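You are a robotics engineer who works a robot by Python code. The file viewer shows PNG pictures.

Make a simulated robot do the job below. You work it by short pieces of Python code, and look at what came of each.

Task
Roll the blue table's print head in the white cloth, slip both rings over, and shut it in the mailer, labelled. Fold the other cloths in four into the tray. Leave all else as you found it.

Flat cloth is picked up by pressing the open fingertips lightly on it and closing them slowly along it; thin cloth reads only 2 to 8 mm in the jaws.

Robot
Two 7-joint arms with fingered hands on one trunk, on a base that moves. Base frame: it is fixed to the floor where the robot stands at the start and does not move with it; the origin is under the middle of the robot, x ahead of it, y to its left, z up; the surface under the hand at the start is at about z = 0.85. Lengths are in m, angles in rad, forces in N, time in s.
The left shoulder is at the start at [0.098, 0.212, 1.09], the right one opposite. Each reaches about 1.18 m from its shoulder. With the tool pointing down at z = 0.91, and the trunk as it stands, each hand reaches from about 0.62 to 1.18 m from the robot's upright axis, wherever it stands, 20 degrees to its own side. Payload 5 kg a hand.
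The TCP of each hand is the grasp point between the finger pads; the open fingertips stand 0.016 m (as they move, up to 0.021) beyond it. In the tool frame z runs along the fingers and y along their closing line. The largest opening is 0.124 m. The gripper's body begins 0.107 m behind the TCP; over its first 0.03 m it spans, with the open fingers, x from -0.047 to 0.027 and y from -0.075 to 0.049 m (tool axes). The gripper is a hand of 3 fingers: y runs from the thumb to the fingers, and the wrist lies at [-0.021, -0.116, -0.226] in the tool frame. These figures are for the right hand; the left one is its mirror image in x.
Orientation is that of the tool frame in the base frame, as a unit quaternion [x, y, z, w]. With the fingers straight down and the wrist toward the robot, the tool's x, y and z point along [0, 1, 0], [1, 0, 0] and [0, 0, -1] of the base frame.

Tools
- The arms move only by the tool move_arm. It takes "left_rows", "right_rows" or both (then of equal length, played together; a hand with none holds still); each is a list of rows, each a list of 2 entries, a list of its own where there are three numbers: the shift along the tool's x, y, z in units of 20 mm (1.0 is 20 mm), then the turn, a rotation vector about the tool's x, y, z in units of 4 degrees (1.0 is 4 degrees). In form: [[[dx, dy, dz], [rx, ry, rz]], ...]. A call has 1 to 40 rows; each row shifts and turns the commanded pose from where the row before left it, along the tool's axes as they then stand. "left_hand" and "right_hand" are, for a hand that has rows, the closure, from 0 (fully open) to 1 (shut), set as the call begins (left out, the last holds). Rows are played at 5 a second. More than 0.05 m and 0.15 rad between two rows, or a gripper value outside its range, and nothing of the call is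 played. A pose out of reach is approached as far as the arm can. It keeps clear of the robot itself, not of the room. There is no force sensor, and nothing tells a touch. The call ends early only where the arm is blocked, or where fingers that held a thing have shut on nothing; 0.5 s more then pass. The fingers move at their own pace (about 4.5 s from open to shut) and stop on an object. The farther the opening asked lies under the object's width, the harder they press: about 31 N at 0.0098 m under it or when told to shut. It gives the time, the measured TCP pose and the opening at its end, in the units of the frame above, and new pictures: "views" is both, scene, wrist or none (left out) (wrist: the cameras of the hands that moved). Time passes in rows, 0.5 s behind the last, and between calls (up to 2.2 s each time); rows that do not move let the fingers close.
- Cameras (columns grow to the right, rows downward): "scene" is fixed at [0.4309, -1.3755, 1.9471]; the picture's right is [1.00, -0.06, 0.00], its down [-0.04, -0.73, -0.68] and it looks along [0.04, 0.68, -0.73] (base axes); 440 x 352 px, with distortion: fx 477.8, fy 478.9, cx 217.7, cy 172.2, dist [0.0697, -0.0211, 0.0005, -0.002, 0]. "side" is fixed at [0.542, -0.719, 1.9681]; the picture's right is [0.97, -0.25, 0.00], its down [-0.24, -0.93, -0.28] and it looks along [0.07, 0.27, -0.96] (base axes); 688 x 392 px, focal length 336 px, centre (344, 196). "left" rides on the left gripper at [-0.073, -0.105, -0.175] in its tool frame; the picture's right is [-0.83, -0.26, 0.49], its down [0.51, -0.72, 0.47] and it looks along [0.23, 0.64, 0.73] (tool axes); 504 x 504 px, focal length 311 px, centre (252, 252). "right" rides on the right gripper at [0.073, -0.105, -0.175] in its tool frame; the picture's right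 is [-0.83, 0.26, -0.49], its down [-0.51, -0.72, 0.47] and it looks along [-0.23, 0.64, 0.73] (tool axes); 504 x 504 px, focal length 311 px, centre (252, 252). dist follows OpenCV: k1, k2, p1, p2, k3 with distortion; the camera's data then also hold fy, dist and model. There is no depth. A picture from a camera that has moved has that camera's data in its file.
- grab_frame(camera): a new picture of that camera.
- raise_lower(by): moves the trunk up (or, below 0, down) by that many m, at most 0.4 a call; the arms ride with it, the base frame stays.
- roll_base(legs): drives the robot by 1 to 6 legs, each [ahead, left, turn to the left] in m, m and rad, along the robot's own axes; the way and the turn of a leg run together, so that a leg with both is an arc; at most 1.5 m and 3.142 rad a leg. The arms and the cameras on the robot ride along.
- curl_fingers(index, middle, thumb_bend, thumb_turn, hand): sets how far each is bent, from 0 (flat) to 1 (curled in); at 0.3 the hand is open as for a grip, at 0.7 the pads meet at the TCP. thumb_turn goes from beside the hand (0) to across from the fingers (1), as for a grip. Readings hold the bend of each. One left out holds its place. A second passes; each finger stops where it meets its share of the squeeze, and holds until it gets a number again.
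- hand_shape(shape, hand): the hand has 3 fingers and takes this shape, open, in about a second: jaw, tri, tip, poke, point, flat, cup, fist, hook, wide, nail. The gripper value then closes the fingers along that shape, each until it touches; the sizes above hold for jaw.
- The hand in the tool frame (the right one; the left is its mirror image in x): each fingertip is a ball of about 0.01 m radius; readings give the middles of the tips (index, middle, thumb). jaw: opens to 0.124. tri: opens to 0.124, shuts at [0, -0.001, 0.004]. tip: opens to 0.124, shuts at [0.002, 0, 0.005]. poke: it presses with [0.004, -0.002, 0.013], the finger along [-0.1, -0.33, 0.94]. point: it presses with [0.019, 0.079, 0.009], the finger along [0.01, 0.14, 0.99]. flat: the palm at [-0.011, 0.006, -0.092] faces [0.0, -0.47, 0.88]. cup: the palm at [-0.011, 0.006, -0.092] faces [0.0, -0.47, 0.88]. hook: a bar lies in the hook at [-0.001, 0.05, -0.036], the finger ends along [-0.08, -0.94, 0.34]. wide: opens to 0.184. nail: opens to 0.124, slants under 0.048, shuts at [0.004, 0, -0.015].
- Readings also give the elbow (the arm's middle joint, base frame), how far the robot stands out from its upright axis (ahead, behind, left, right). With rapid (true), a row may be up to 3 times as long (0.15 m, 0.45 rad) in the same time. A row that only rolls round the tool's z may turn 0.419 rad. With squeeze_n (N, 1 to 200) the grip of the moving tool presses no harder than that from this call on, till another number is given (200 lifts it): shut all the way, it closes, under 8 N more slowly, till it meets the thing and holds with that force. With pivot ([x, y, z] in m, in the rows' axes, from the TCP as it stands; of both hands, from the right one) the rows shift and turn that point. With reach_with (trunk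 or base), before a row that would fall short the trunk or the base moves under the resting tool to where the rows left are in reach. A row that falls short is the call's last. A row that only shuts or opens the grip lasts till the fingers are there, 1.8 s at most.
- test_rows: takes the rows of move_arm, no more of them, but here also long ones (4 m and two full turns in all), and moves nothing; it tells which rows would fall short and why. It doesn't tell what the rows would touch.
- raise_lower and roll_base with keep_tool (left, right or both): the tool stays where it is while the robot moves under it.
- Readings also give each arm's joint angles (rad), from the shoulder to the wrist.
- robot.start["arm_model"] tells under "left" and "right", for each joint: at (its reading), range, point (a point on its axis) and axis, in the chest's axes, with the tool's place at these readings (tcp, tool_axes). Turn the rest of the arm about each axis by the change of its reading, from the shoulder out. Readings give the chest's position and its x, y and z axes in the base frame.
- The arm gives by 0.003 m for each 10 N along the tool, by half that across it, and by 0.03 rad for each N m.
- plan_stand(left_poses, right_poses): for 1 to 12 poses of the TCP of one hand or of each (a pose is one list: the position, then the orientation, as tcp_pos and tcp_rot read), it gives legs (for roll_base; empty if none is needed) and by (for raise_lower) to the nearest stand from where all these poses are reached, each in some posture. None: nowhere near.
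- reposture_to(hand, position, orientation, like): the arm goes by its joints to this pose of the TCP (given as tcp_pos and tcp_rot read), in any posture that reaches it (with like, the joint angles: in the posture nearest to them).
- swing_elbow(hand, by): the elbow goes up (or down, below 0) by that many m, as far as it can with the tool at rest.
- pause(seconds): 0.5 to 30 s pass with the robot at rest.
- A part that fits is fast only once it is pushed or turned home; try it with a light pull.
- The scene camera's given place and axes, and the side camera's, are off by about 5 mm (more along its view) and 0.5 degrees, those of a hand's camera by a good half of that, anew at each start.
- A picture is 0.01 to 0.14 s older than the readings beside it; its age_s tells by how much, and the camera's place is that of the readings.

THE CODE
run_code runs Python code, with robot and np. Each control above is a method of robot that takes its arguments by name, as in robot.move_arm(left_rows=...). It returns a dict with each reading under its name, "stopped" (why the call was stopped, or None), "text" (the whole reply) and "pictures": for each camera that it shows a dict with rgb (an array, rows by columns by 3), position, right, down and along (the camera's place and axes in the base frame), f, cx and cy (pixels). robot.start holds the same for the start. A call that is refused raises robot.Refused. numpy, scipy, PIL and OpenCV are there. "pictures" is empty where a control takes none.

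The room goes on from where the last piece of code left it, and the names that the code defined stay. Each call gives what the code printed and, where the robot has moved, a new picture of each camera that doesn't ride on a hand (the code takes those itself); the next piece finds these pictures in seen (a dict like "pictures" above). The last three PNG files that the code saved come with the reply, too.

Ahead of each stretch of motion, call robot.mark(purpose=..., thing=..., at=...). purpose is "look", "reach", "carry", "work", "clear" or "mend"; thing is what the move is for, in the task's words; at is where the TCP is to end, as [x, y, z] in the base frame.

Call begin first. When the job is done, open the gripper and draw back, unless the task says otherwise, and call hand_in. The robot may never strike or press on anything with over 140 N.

Request:
begin()

```text
The code runs in /workdir/runs/start0.
clock: 0.0
left_tcp_pos: [0.7658, -0.0533, 1.0848]
left_tcp_rot: [0.707, 0.707, 0.003, -0.001]
left_width: 0.1236
left_shape: jaw
left_bend: [0.3, 0.3, 0.3, 0.97]
left_fingertips: [[-0.0091, 0.0709, 0.0035], [0.0158, 0.0725, 0.0052], [0.0002, -0.0717, 0.0026]]
left_joint angles: [2.391, 0.424, -1.337, 1.761, 1.168, -1.682, 1.262]
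left_elbow: [0.539, 0.377, 1.1841]
right_tcp_pos: [0.4756, -0.6795, 1.0436]
right_tcp_rot: [0.707, 0.708, 0.002, 0.003]
right_width: 0.1236
right_shape: jaw
right_bend: [0.3, 0.3, 0.3, 0.97]
right_fingertips: [[0.0093, 0.0705, 0.0037], [-0.0157, 0.0722, 0.005], [-0.0006, -0.0721, 0.0015]]
right_joint angles: [1.143, 2.388, -0.824, 1.936, -0.66, 0.628, 2.69]
right_elbow: [-0.0429, -0.5581, 1.3901]
trunk travel left (down, up): [-0.279, 0.284]
robot x, y, heading: [-0.0031, -0.0016, -0.0]
stands out: [0.86, 0.3, 0.45, 0.77]
chest position: [0.082, 0.0001, 1.1018]
chest axes: [[0.8093, 0.0002, -0.5873], [-0.0002, 1.0, 0.0], [0.5873, 0.0001, 0.8093]]
at 0 s; pictures: scene, side
```

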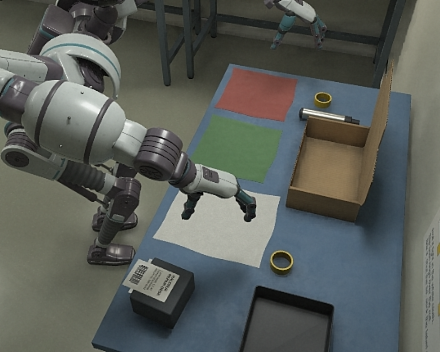

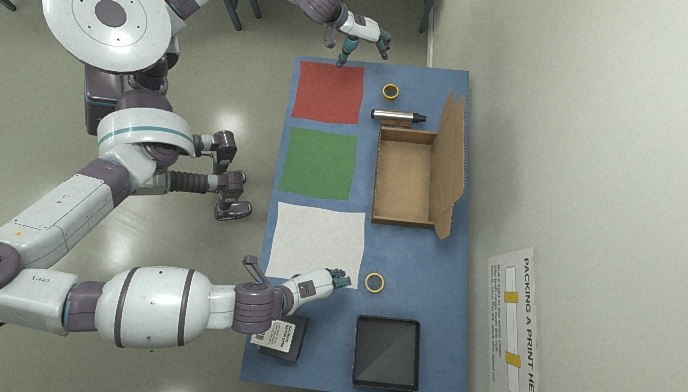

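```python
import numpy as np, cv2, json
from PIL import Image
print(robot.start.keys())
for k,v in robot.start.items():
    if k not in('pictures','text'): print(k, v)
def save(p,name,scale=1,crop=None):
    a=p['rgb'] if isinstance(p,dict) else p
    if crop is not None:
        x0,y0,x1,y1=crop; a=a[y0:y1,x0:x1]
    a=cv2.resize(np.ascontiguousarray(a),None,fx=scale,fy=scale,interpolation=cv2.INTER_CUBIC)
    Image.fromarray(a).save(name)
P=robot.start['pictures']
for k in P: print(k,{a:b for a,b in P[k].items() if a!='rgb'})
save(P['scene'],'scene.png',3)
save(P['side'],'side.png',3,(220,30,560,392))
```

```text
dict_keys(['stopped', 'text', 'clock', 'left_tcp_pos', 'left_tcp_rot', 'left_width', 'left_shape', 'left_bend', 'left_fingertips', 'left_joint angles', 'left_elbow', 'right_tcp_pos', 'right_tcp_rot', 'right_width', 'right_shape', 'right_bend', 'right_fingertips', 'right_joint angles', 'right_elbow', 'trunk travel left (down, up)', 'robot x, y, heading', 'stands out', 'chest position', 'chest axes', 'pictures', 'arm_model'])
stopped None
clock 0.0
left_tcp_pos [0.7658, -0.0533, 1.0848]
left_tcp_rot [0.707, 0.707, 0.003, -0.001]
left_width 0.1236
left_shape jaw
left_bend [0.3, 0.3, 0.3, 0.97]
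left_fingertips [[-0.0091, 0.0709, 0.0035], [0.0158, 0.0725, 0.0052], [0.0002, -0.0717, 0.0026]]
left_joint angles [2.391, 0.424, -1.337, 1.761, 1.168, -1.682, 1.262]
left_elbow [0.539, 0.377, 1.1841]
right_tcp_pos [0.4756, -0.6795, 1.0436]
right_tcp_rot [0.707, 0.708, 0.002, 0.003]
right_width 0.1236
right_shape jaw
right_bend [0.3, 0.3, 0.3, 0.97]
right_fingertips [[0.0093, 0.0705, 0.0037], [-0.0157, 0.0722, 0.005], [-0.0006, -0.0721, 0.0015]]
right_joint angles [1.143, 2.388, -0.824, 1.936, -0.66, 0.628, 2.69]
right_elbow [-0.0429, -0.5581, 1.3901]
trunk travel left (down, up) [-0.279, 0.284]
robot x, y, heading [-0.0031, -0.0016, -0.0]
stands out [0.86, 0.3, 0.45, 0.77]
chest position [0.082, 0.0001, 1.1018]
chest axes [[0.8093, 0.0002, -0.5873], [-0.0002, 1.0, 0.0], [0.5873, 0.0001, 0.8093]]
arm_model {'left': {'at': [2.39075, 0.42429, -1.33622, 1.76069, 1.16832, -1.68232, 1.26257], 'range': [[-1.15192, 2.96706], [-0.40143, 2.56563], [-2.56563, 2.56563], [0.03491, 2.51327], [-2.86234, 2.86234], [-2.00713, 2.00713], [-3.00197, 3.00197]], 'point': [[0.02, 0.1279, 0.0], [0.02, 0.2117, 0.0], [0.1092, 0.2708, 0.0956], [0.3211, 0.3768, 0.335], [0.3415, 0.2514, 0.4064], [0.3367, -0.0334, 0.5017], [0.3893, -0.0332, 0.4857]], 'axis': [[0.0, -1.0, 0.0], [-0.7312, 0.0, 0.6822], [-0.6217, -0.4117, -0.6663], [0.7764, -0.2117, -0.5936], [0.016, 0.9482, -0.3173], [-0.2756, -0.3009, -0.913], [-0.9569, -0.0041, 0.2903]], 'slides': [False, False, False, False, False, False, False], 'tcp': [0.5633, -0.0536, 0.3877], 'tool_axes': [[-0.0032, 1.0, 0.0036], [0.8077, 0.0005, 0.5896], [0.5896, 0.0048, -0.8077]]}, 'right': {'at': [1.14284, 2.38796, -0.82327, 1.93505, -0.65886, 0.62797, 2.68903], 'range': [[-1.15192, 2.96706], [-0.40143, 2.56563], [-2.56563, 2.56563], [0.03491, 2.51327], [-2.86234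, 2.86234], [-2.00713, 2.00713], [-3.00197, 3.00197]], 'point': [[0.02, -0.128, 0.0], [0.02, -0.2117, 0.0], [-0.0752, -0.31, 0.0434], [-0.2708, -0.5583, 0.1595], [-0.1527, -0.6243, 0.2138], [0.1255, -0.7011, 0.2966], [0.1782, -0.7011, 0.2808]], 'axis': [[0.0, -1.0, 0.0], [-0.415, 0.0, -0.9098], [-0.6634, -0.6844, 0.3026], [-0.1189, 0.4957, 0.8603], [0.9266, -0.2559, 0.2755], [0.1244, 0.9001, 0.4176], [0.9583, 0.0002, -0.2857]], 'slides': [False, False, False, False, False, False, False], 'tcp': [0.3525, -0.6798, 0.1837], 'tool_axes': [[-0.0006, 1.0, -0.0015], [0.8049, 0.0014, 0.5934], [0.5934, -0.0009, -0.8049]]}}
scene {'position': array([ 0.4309, -1.3755,  1.9471]), 'right': array([ 0.9981, -0.0609,  0.    ]), 'down': array([-0.0446, -0.7317, -0.6802]), 'along': array([ 0.0414,  0.679 , -0.733 ]), 'f': 477.8, 'cx': 217.7, 'cy': 172.2, 'fy': 478.9, 'dist': array([ 0.0697, -0.0211,  0.0005, -0.002 ,  0.    ]), 'model': 'radial', 'age_s': 0.105}
right {'position': array([ 0.3689, -0.6068,  1.2181]), 'right': array([ 0.2589, -0.8297,  0.4946]), 'down': array([-0.7169, -0.5082, -0.4772]), 'along': array([ 0.6473, -0.231 , -0.7264]), 'f': 311.0, 'cx': 252.0, 'cy': 252.0, 'age_s': 0.021}
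left {'position': array([ 0.6597, -0.1272,  1.2598]), 'right': array([-0.2597, -0.8274, -0.4978]), 'down': array([-0.7202,  0.5093, -0.471 ]), 'along': array([ 0.6432,  0.2363, -0.7283]), 'f': 311.0, 'cx': 252.0, 'cy': 252.0, 'age_s': 0.028}
side {'position': array([ 0.542 , -0.719 ,  1.9681]), 'right': array([ 0.9681, -0.2505,  0.    ]), 'down': array([-0.2407, -0.9305, -0.276 ]), 'along': array([ 0.0691,  0.2672, -0.9611]), 'f': 335.7, 'cx': 344.0, 'cy': 196.0, 'age_s': 0.075}
at 0 s; pictures: scene.png, side.png
```

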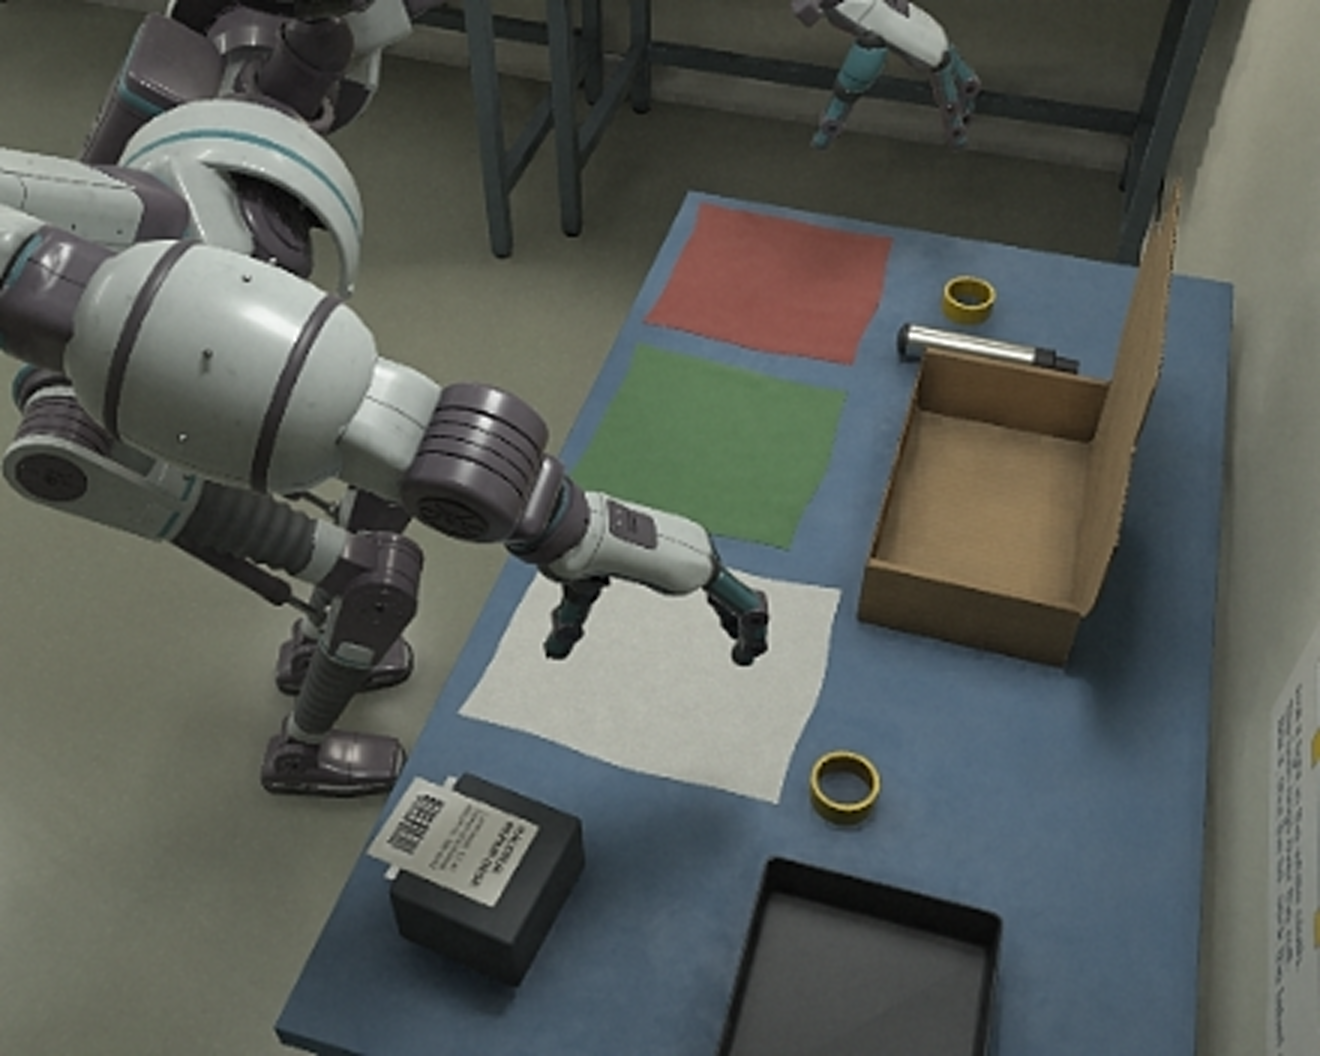

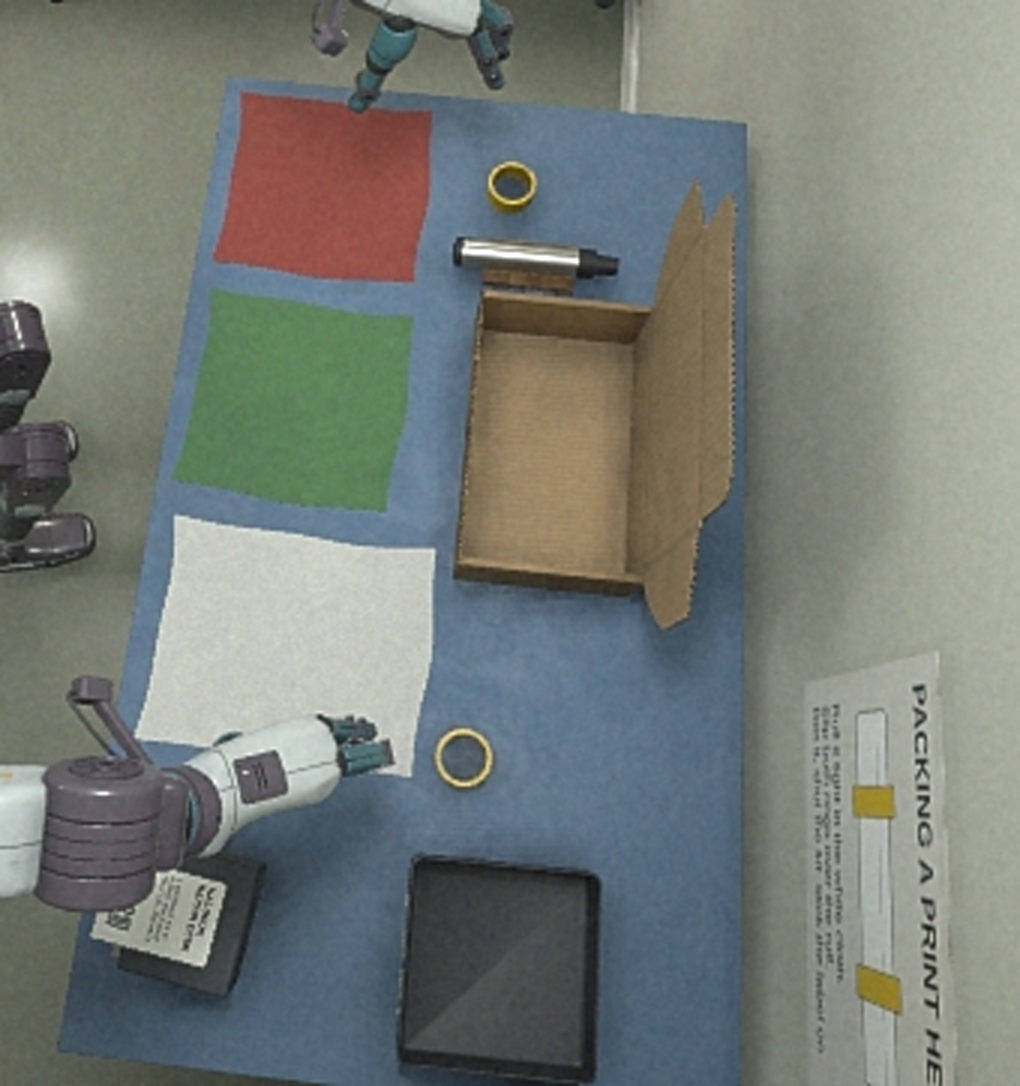

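```python
save(P['left'],'left.png',2)
save(P['right'],'right.png',2)
# average side frames to lower noise
fr=[robot.grab_frame(camera='side') for i in range(8)]
print(fr[0].keys())
S=[f['pictures']['side']['rgb'].astype(float) for f in fr]
sideavg=np.mean(S,0).astype(np.uint8)
a=sideavg[235:392,480:545]
a=cv2.resize(a,None,fx=8,fy=8,interpolation=cv2.INTER_CUBIC)
Image.fromarray(np.rot90(a)).save('poster.png')
print(fr[-1]['clock'] if 'clock' in fr[-1] else fr[-1]['text'])
```

```text
dict_keys(['stopped', 'text', 'taken', 'pictures'])
taken
at 0 s; pictures: left.png, right.png, poster.png
```

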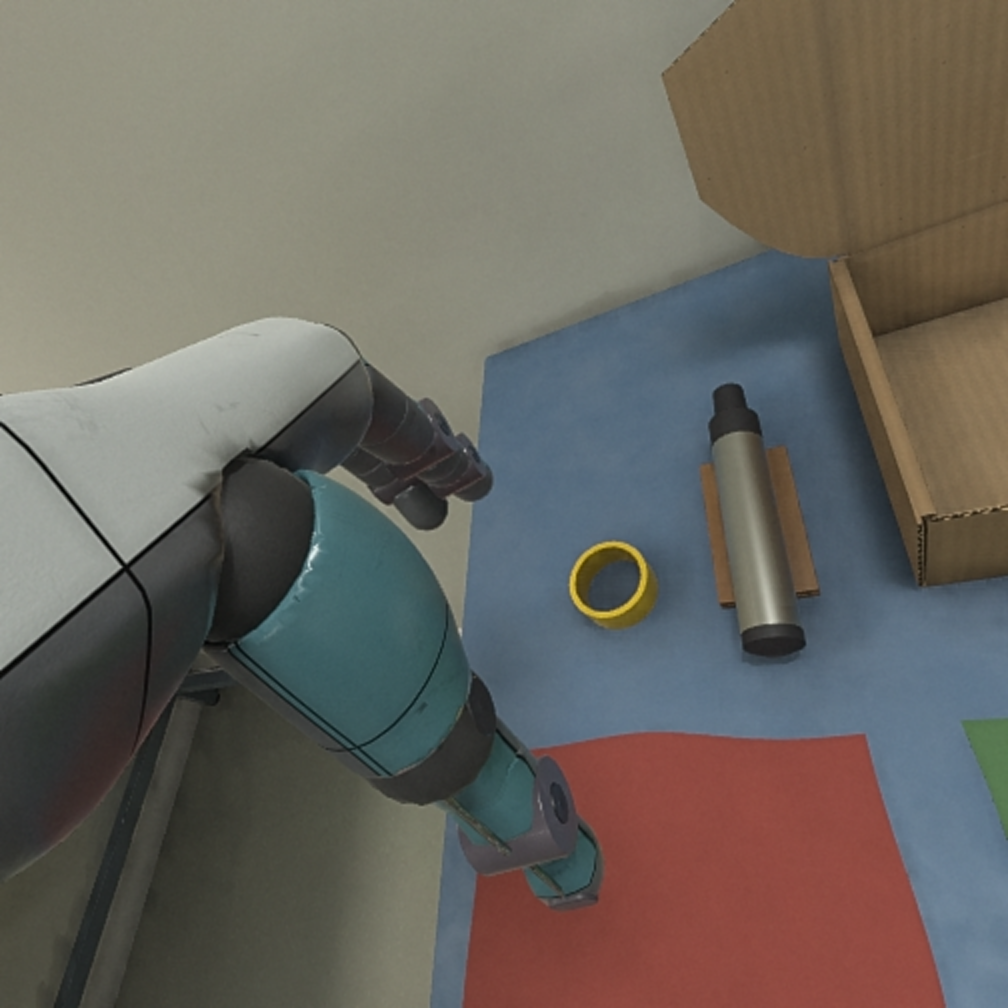

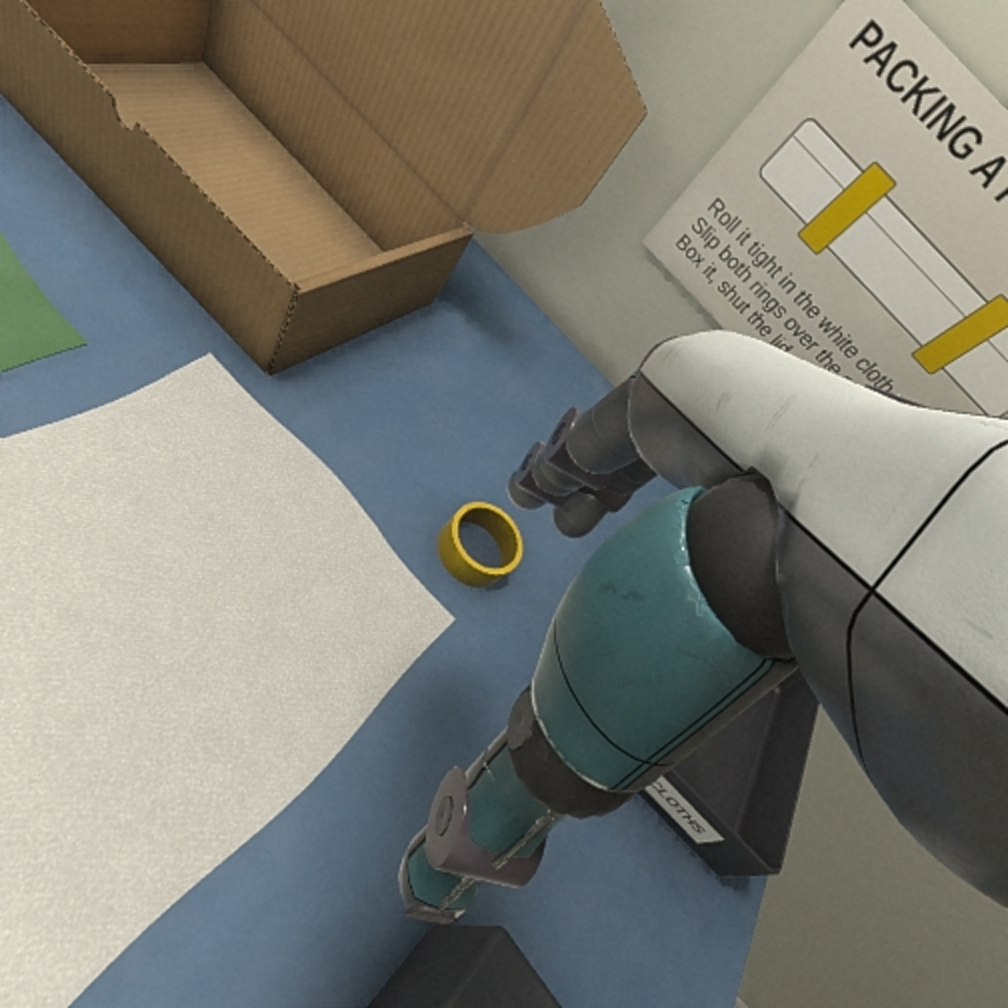

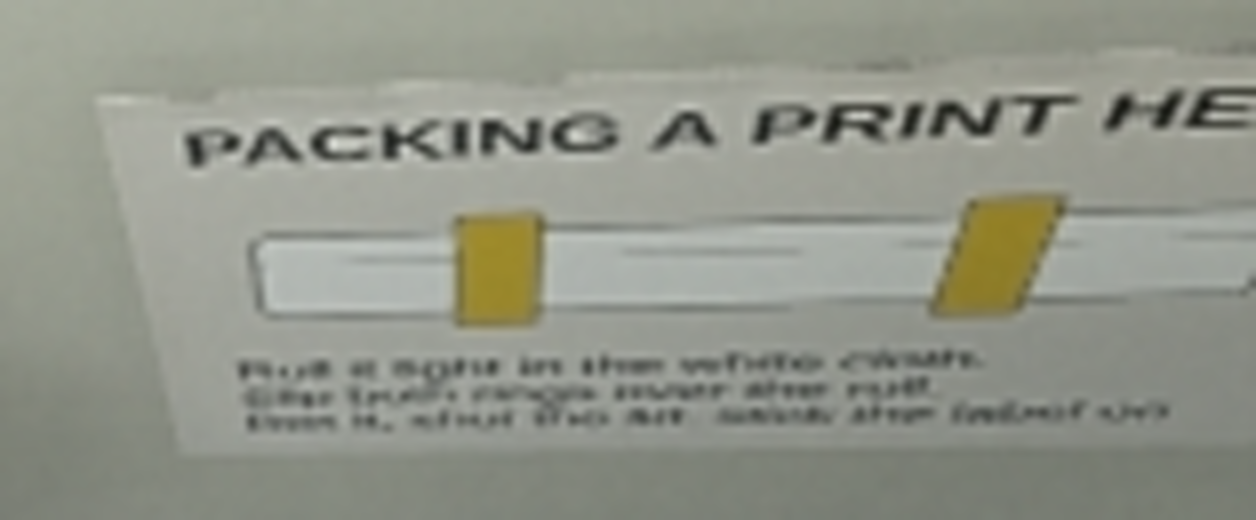

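```python
from scipy.spatial.transform import Rotation as Rot
from scipy.optimize import least_squares
def ray(p,u,v):
    fx=p['f']; fy=p.get('fy',fx)
    x=(u-p['cx'])/fx; y=(v-p['cy'])/fy
    if 'dist' in p and p['dist'] is not None:
        K=np.array([[fx,0,p['cx']],[0,fy,p['cy']],[0,0,1.]])
        x,y=cv2.undistortPoints(np.array([[[u,v]]],float),K,np.array(p['dist'],float))[0,0]
    d=np.array(p['right'])*x+np.array(p['down'])*y+np.array(p['along'])
    return np.array(p['position'],float),d/np.linalg.norm(d)
def onz(p,u,v,z):
    o,d=ray(p,u,v); return o+d*(z-o[2])/d[2]
def proj(p,X):
    X=np.asarray(X,float); D=X-np.array(p['position'])
    zc=D@np.array(p['along']); x=D@np.array(p['right'])/zc; y=D@np.array(p['down'])/zc
    fx=p['f']; fy=p.get('fy',fx)
    if 'dist' in p and p['dist'] is not None:
        k1,k2,p1,p2,k3=p['dist']; r2=x*x+y*y; f=1+k1*r2+k2*r2**2+k3*r2**3
        x,y=x*f+2*p1*x*y+p2*(r2+2*x*x), y*f+p1*(r2+2*y*y)+2*p2*x*y
    return np.stack([x*fx+p['cx'],y*fy+p['cy']],-1)
def tri(*obs):
    A=np.zeros((3,3));b=np.zeros(3);L=[]
    for p,u,v in obs:
        o,d=ray(p,u,v); M=np.eye(3)-np.outer(d,d); A+=M;b+=M@o;L.append((o,M))
    X=np.linalg.solve(A,b)
    return X,[round(float(np.linalg.norm(M@(X-o))),4) for o,M in L]
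def ortho(p,z,xr,yr,res=0.001,name=None,grid=0.05):
    # picture: up=+x, left=+y
    xs=np.arange(xr[1],xr[0],-res); ys=np.arange(yr[1],yr[0],-res)
    Y,X=np.meshgrid(ys,xs); W=np.stack([X,Y,np.full_like(X,z)],-1)
    uv=proj(p,W).astype(np.float32)
    zc=(W-np.array(p['position']))@np.array(p['along'])
    uv[zc<0.01]=-10
    im=cv2.remap(np.ascontiguousarray(p['rgb']),uv[...,0],uv[...,1],cv2.INTER_CUBIC)
    if grid:
        ov=im.copy()
        for x in np.arange(np.ceil(xr[0]/grid)*grid,xr[1],grid):
            r=int(round((xr[1]-x)/res)); cv2.line(ov,(0,r),(im.shape[1],r),(0,255,255),1)
        for y in np.arange(np.ceil(yr[0]/grid)*grid,yr[1],grid):
            c=int(round((yr[1]-y)/res)); cv2.line(ov,(c,0),(c,im.shape[0]),(0,255,255),1)
        im=cv2.addWeighted(im,0.75,ov,0.25,0)
        for x in np.arange(np.ceil(xr[0]/grid)*grid,xr[1],grid):
            r=int(round((xr[1]-x)/res)); cv2.putText(im,'%.2f'%x,(2,r-2),0,0.4,(255,255,0),1)
        for y in np.arange(np.ceil(yr[0]/grid)*grid,yr[1],grid):
            c=int(round((yr[1]-y)/res)); cv2.putText(im,'%.2f'%y,(c+2,12),0,0.4,(255,255,0),1)
    if name: Image.fromarray(im).save(name)
    return im
def grab(c,n=1):
    fr=[robot.grab_frame(camera=c)['pictures'][c] for i in range(n)]
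    p=dict(fr[-1]); p['rgb']=np.mean([f['rgb'].astype(float) for f in fr],0).round().astype(np.uint8)
    return p
S0=grab('side',8); C0=grab('scene',8); L0=grab('left',4); R0=grab('right',4)
ortho(S0,0.85,(0.25,1.25),(-1.15,0.2),0.001,'o_side.png')
ortho(C0,0.85,(0.25,1.25),(-1.15,0.2),0.001,'o_scene.png')
```

```text
at 0 s; pictures: o_side.png, o_scene.png
```

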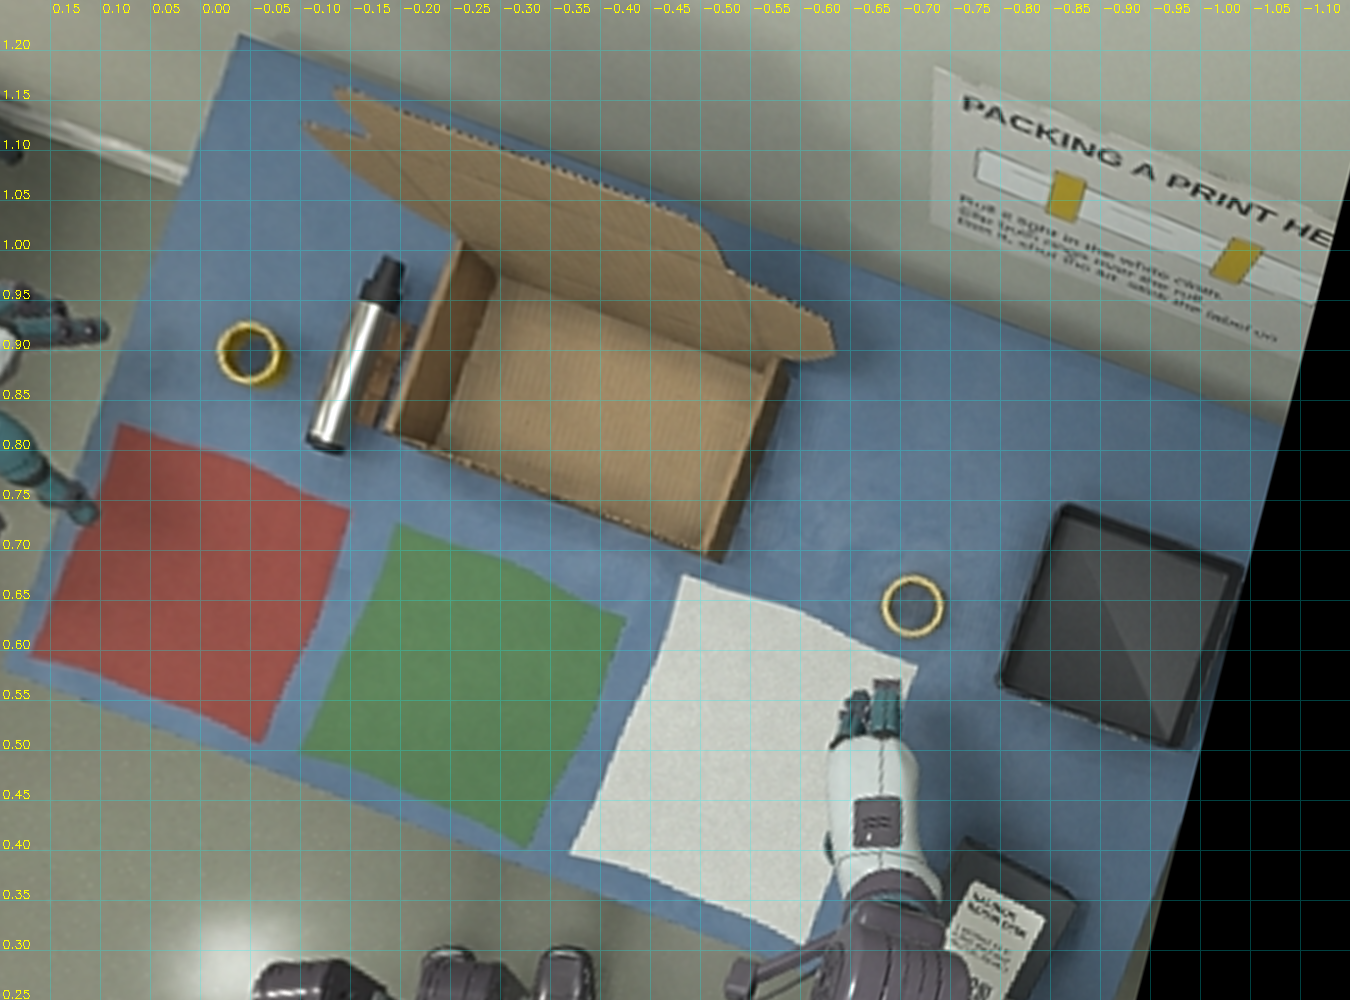

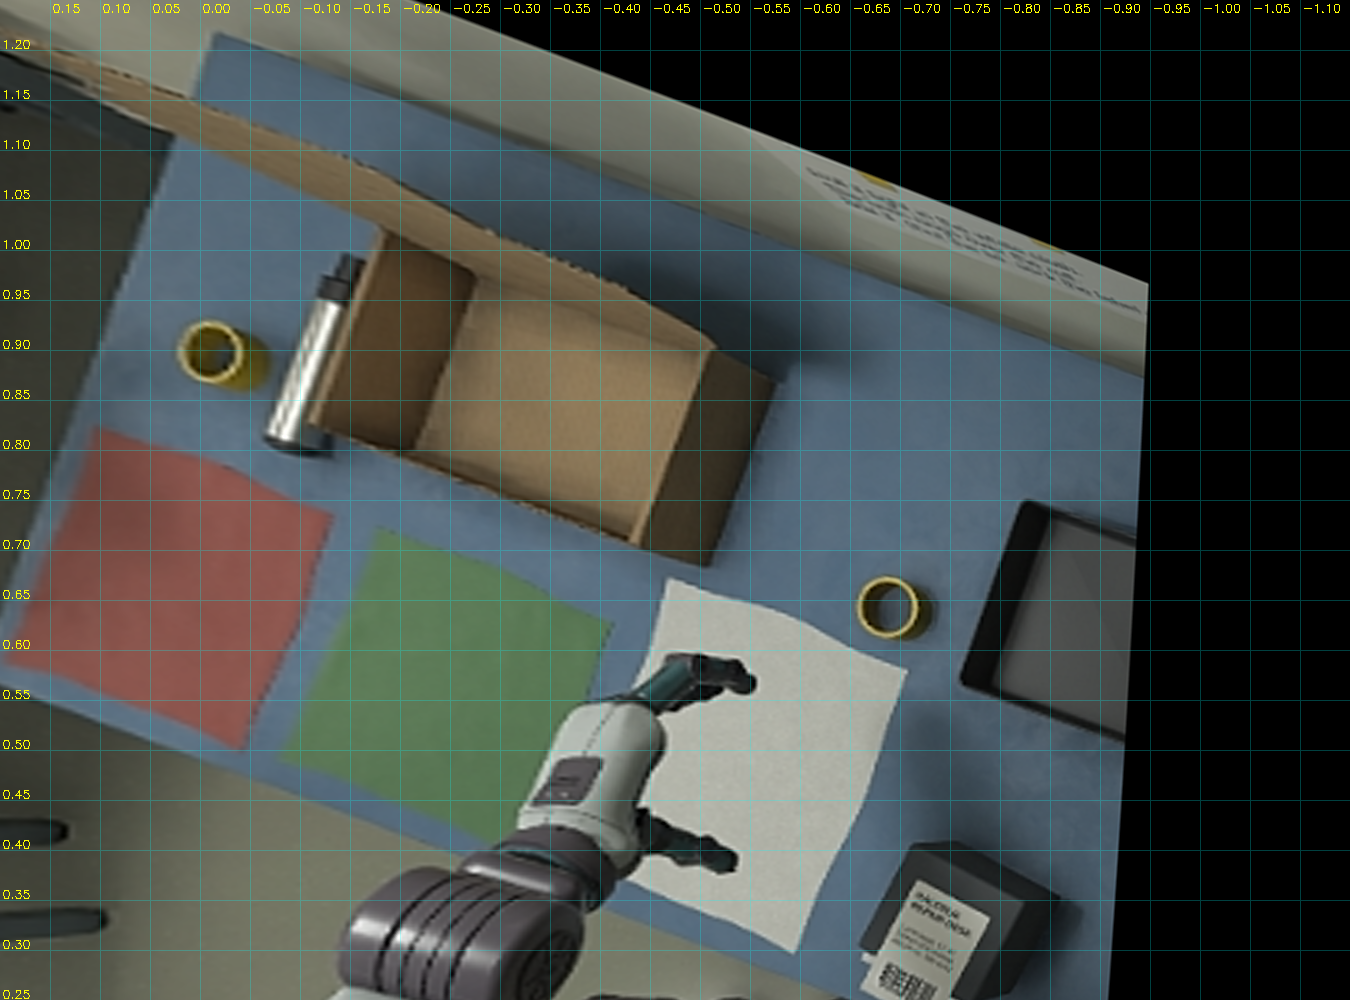

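```python
ortho(L0,0.85,(0.55,1.25),(-0.4,0.2),0.0007,'o_l.png')
ortho(R0,0.85,(0.25,1.05),(-1.1,-0.15),0.0008,'o_r.png')
```

```text
at 0 s; pictures: o_l.png, o_r.png
```

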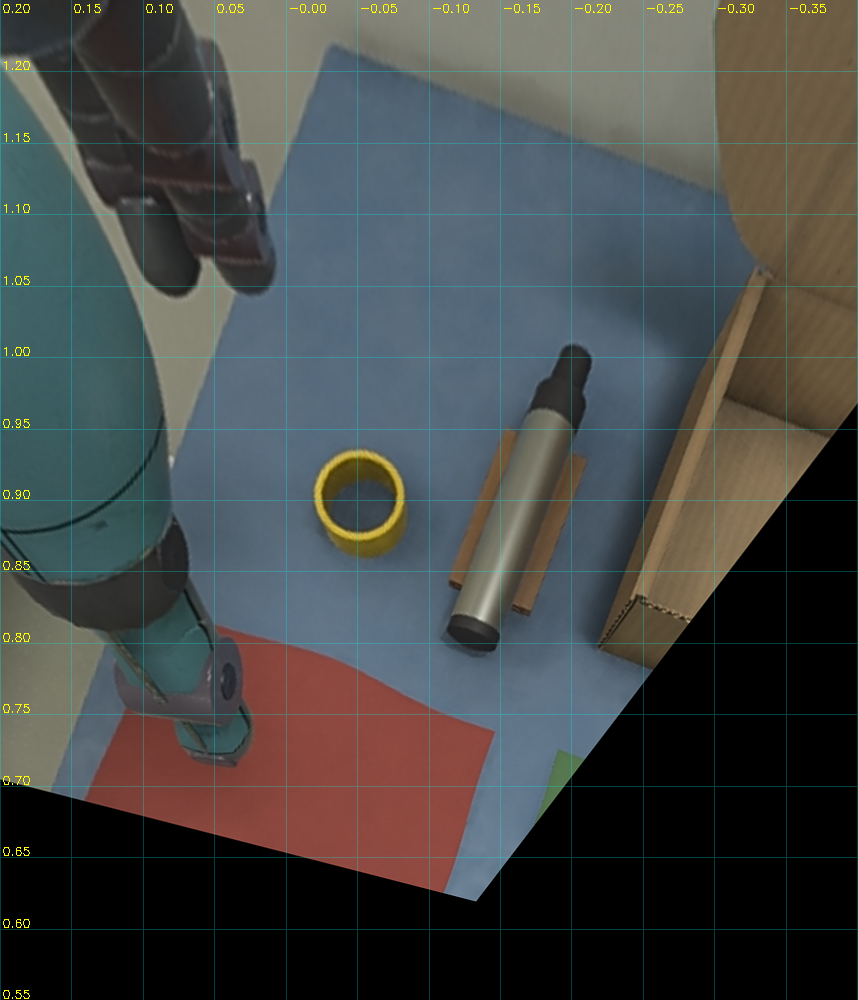

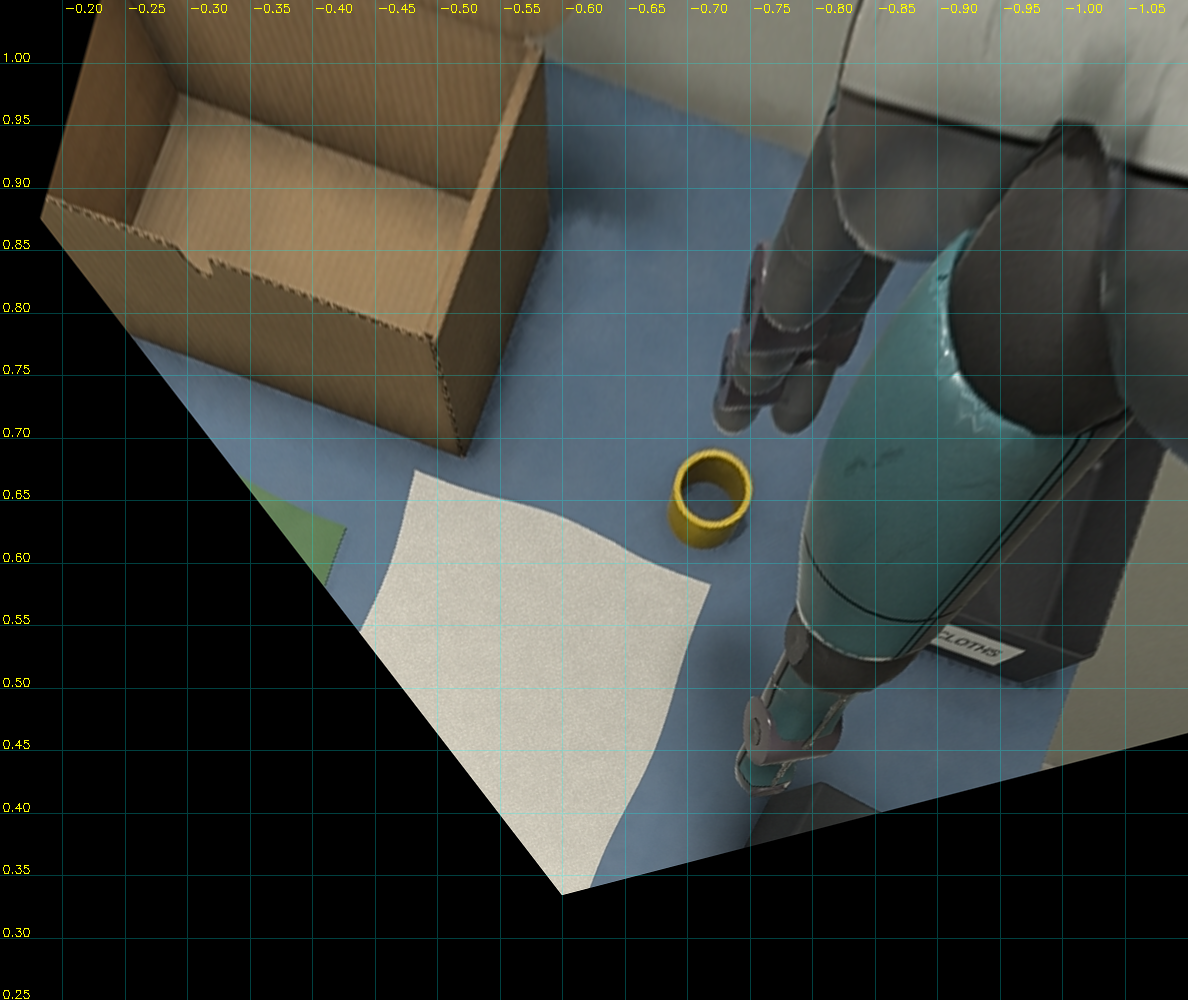

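```python
def o2px(p,c,r,x1,y1,res,z=0.85): return proj(p,[x1-r*res,y1-c*res,z])
obs={}
def add(cam,p,x1,y1,res,d):
    for k,(c,r) in d.items(): obs.setdefault(k,{})[cam]=o2px(p,c,r,x1,y1,res)
add('side',S0,1.25,0.2,0.001,dict(tFL=(240,34),rFL=(119,423),rFR=(350,511),rNR=(261,744),rNL=(30,657),gFL=(397,523),gFR=(627,620),gNR=(528,850),gNL=(298,750),wFL=(682,574),wFR=(918,666),wNL=(570,853),wNR=(805,945),ringA=(249,353),ringB=(912,606),bNLt=(386,429),bNRt=(719,562)))
add('scene',C0,1.25,0.2,0.001,dict(tFL=(216,32),rFL=(94,425),rFR=(333,515),rNR=(240,749),rNL=(5,662),gFL=(379,527),gFR=(615,624),gNL=(277,757),wFL=(667,577),wFR=(908,671),wNR=(795,953),ringA=(210,352),ringB=(887,606),bNRb=(709,567),bNLt=(308,420)))
add('left',L0,1.25,0.2,0.0007,dict(tFL=(330,43),rFR=(495,732),gFL=(558,750),ringA=(359,495),bNLb=(598,647),bNLt=(638,597)))
add('right',R0,1.05,-0.15,0.0008,dict(gFR=(347,528),wFL=(415,470),wFR=(711,585),ringB=(712,488),bNRb=(465,457),bNRt=(432,338)))
cams=dict(side=S0,scene=C0,left=L0,right=R0)
def adj(p,d):
    q=dict(p); R=Rot.from_rotvec(d[3:6]).as_matrix()
    q['position']=np.array(p['position'])+d[:3]
    for k in('right','down','along'): q[k]=R@np.array(p[k])
    return q
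names=list(obs); cn=list(cams)
flat=[k for k in names if k[0] in 'trgw' and not k.startswith('ring')]+['bNRb','bNLb']
def resid(x):
    D=x[:24].reshape(4,6); zt=x[24]; X=x[25:].reshape(-1,3); r=[]
    for i,c in enumerate(cn):
        sp,sr=(0.005,0.009) if i<2 else (0.004,0.006)
        r+=list(D[i,:3]/sp)+list(D[i,3:]/sr)
    cc={c:adj(cams[c],D[i]) for i,c in enumerate(cn)}
    for j,k in enumerate(names):
        for c,uv in obs[k].items(): r+=list((proj(cc[c],X[j])-uv)/0.6)
        if k in flat: r.append((X[j,2]-zt-(0.002 if k[0] in 'rgw' else 0))/0.001)
    return np.array(r)
x0=np.r_[np.zeros(24),0.85,np.concatenate([onz(cams[list(obs[k])[0]],*list(obs[k].values())[0],0.85) for k in names])]
sol=least_squares(resid,x0,loss='soft_l1'); x=sol.x
print(np.round(x[:24].reshape(4,6),4),x[24],sol.cost)
PT=dict(zip(names,x[25:].reshape(-1,3)))
for k in PT: print(k,np.round(PT[k],4))
DC=dict(zip(cn,x[:24].reshape(4,6)))
d=PT['rNL']-PT['wNR']; print(np.degrees(np.arctan2(d[1],d[0])))
d=PT['bNLb']-PT['bNRb']; print(np.degrees(np.arctan2(d[1],d[0])),np.linalg.norm(d))
```

```text
[[-0.0023  0.0003  0.0035  0.001   0.0004  0.0015]
 [ 0.001   0.0005 -0.0018 -0.0057  0.0002 -0.0017]
 [ 0.0013 -0.001  -0.0005 -0.0031  0.0052  0.0014]
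 [-0.0005  0.0005 -0.0003  0.0032  0.0009 -0.0002]] 0.8478439041186838 10.002351029236157
tFL [ 1.216  -0.0331  0.848 ]
rFL [0.8244 0.0859 0.8499]
rFR [ 0.7365 -0.1485  0.8499]
rNR [ 0.5028 -0.0571  0.8499]
rNL [0.5895 0.1747 0.8498]
gFL [ 0.7242 -0.1928  0.8496]
gFR [ 0.6271 -0.4257  0.8497]
gNR [ 0.3961 -0.3254  0.8498]
gNL [ 0.4958 -0.094   0.8499]
wFL [ 0.6733 -0.4801  0.8499]
wFR [ 0.5807 -0.7169  0.8498]
wNL [ 0.3931 -0.3676  0.8498]
wNR [ 0.3004 -0.6041  0.8497]
ringA [ 0.8872 -0.0581  0.8739]
ringB [ 0.64   -0.7108  0.8729]
bNLt [ 0.7957 -0.2233  0.9355]
bNRt [ 0.6757 -0.5225  0.9422]
bNRb [ 0.6847 -0.5199  0.8481]
bNLb [ 0.7968 -0.221   0.8478]
69.63223712817805
69.45304554810744 0.3191953379693292
at 0 s; pictures: none, as the robot has not moved
```

```python
TH=np.radians(-20.4); ZT=0.848
RT=Rot.from_rotvec([0,0,TH]).as_matrix()   # table->base
def T2B(v): return np.asarray(v,float)@RT.T
def B2T(v): return np.asarray(v,float)@RT
def tcam(p):
    q=dict(p)
    for k in('position','right','down','along'): q[k]=B2T(p[k])
    return q
def G(c,n=3):
    p=grab(c,n)
    if c in('side','scene'): p=adj(p,DC[c])
    return tcam(p)
S0t=tcam(adj(S0,DC['side'])); C0t=tcam(adj(C0,DC['scene'])); L0t=tcam(adj(L0,DC['left'])); R0t=tcam(adj(R0,DC['right']))
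for k in PT: print(k,np.round(B2T(PT[k]),4))
ortho(S0t,0.85,(0.4,1.25),(-0.85,0.48),0.001,'o_side.png')
ortho(L0t,0.87,(0.72,1.1),(0.0,0.34),0.0004,'o_l.png',grid=0.02)
```

```text
tFL [1.1513 0.3929 0.848 ]
rFL [0.7428 0.3679 0.8499]
rFR [0.7421 0.1175 0.8499]
rNR [0.4912 0.1217 0.8499]
rNL [0.4917 0.3692 0.8498]
gFL [0.746  0.0717 0.8496]
gFR [ 0.7362 -0.1804  0.8497]
gNR [ 0.4847 -0.167   0.8498]
gNL [0.4975 0.0847 0.8499]
wFL [ 0.7985 -0.2153  0.8499]
wFR [ 0.7942 -0.4695  0.8498]
wNL [ 0.4966 -0.2075  0.8498]
wNR [ 0.4921 -0.4615  0.8497]
ringA [0.8518 0.2548 0.8739]
ringB [ 0.8476 -0.4431  0.8729]
bNLt [0.8237 0.0681 0.9355]
bNRt [ 0.8154 -0.2542  0.9422]
bNRb [ 0.823  -0.2486  0.8481]
bNLb [0.8238 0.0706 0.8478]
at 0 s; pictures: o_side.png, o_l.png
```

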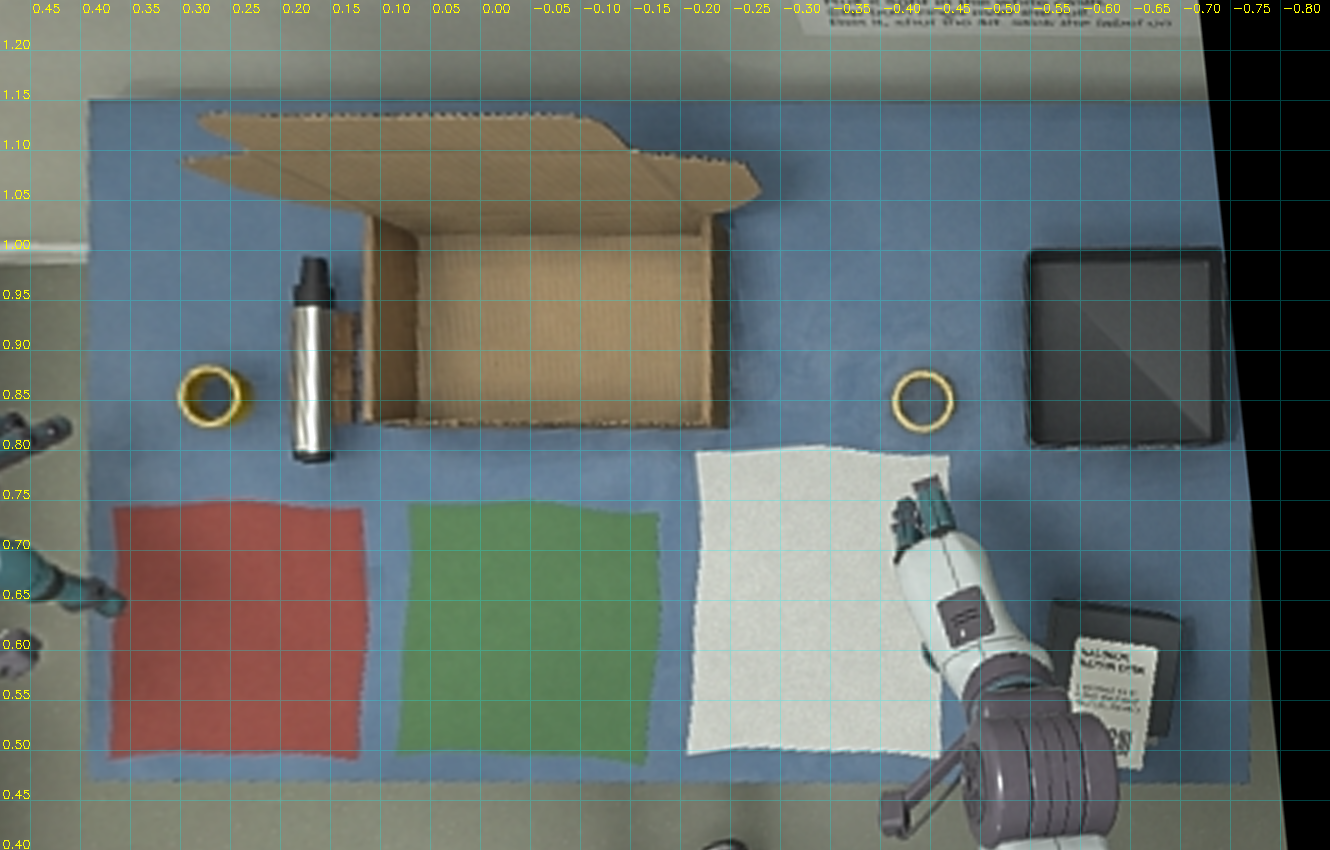

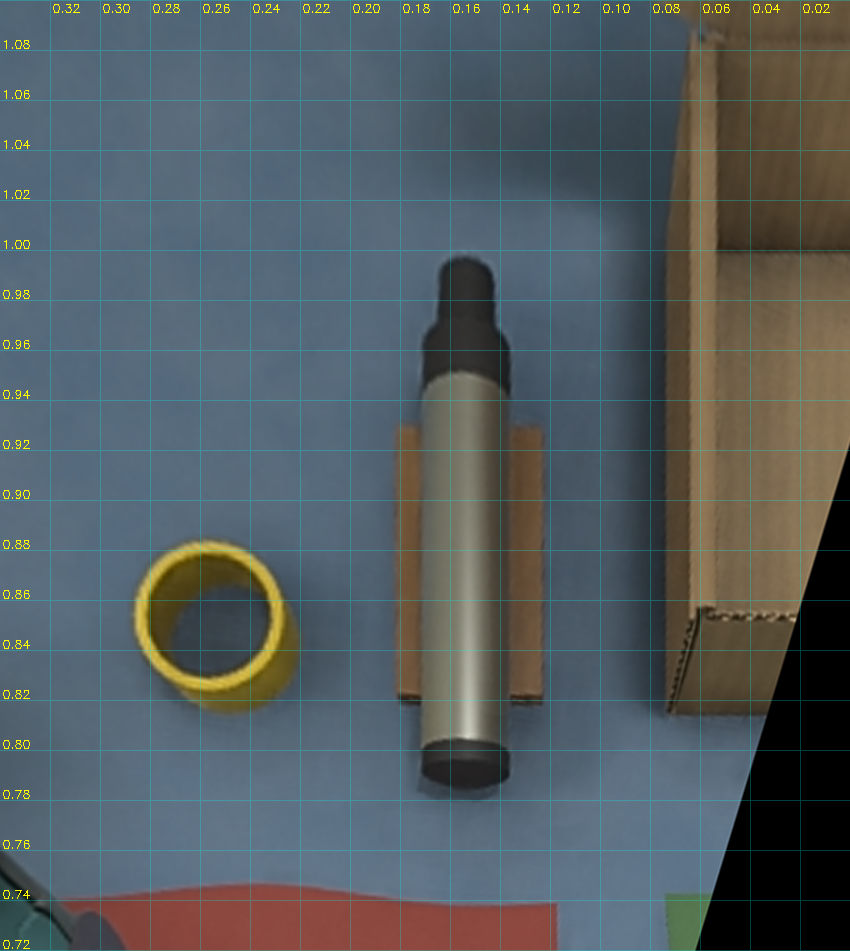

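```python
save(S0,'a.png',7,(360,80,480,250))
save(C0,'b.png',6,(270,45,420,235))
save(C0,'c.png',9,(110,245,210,340))
```

```text
at 0 s; pictures: a.png, b.png, c.png
```

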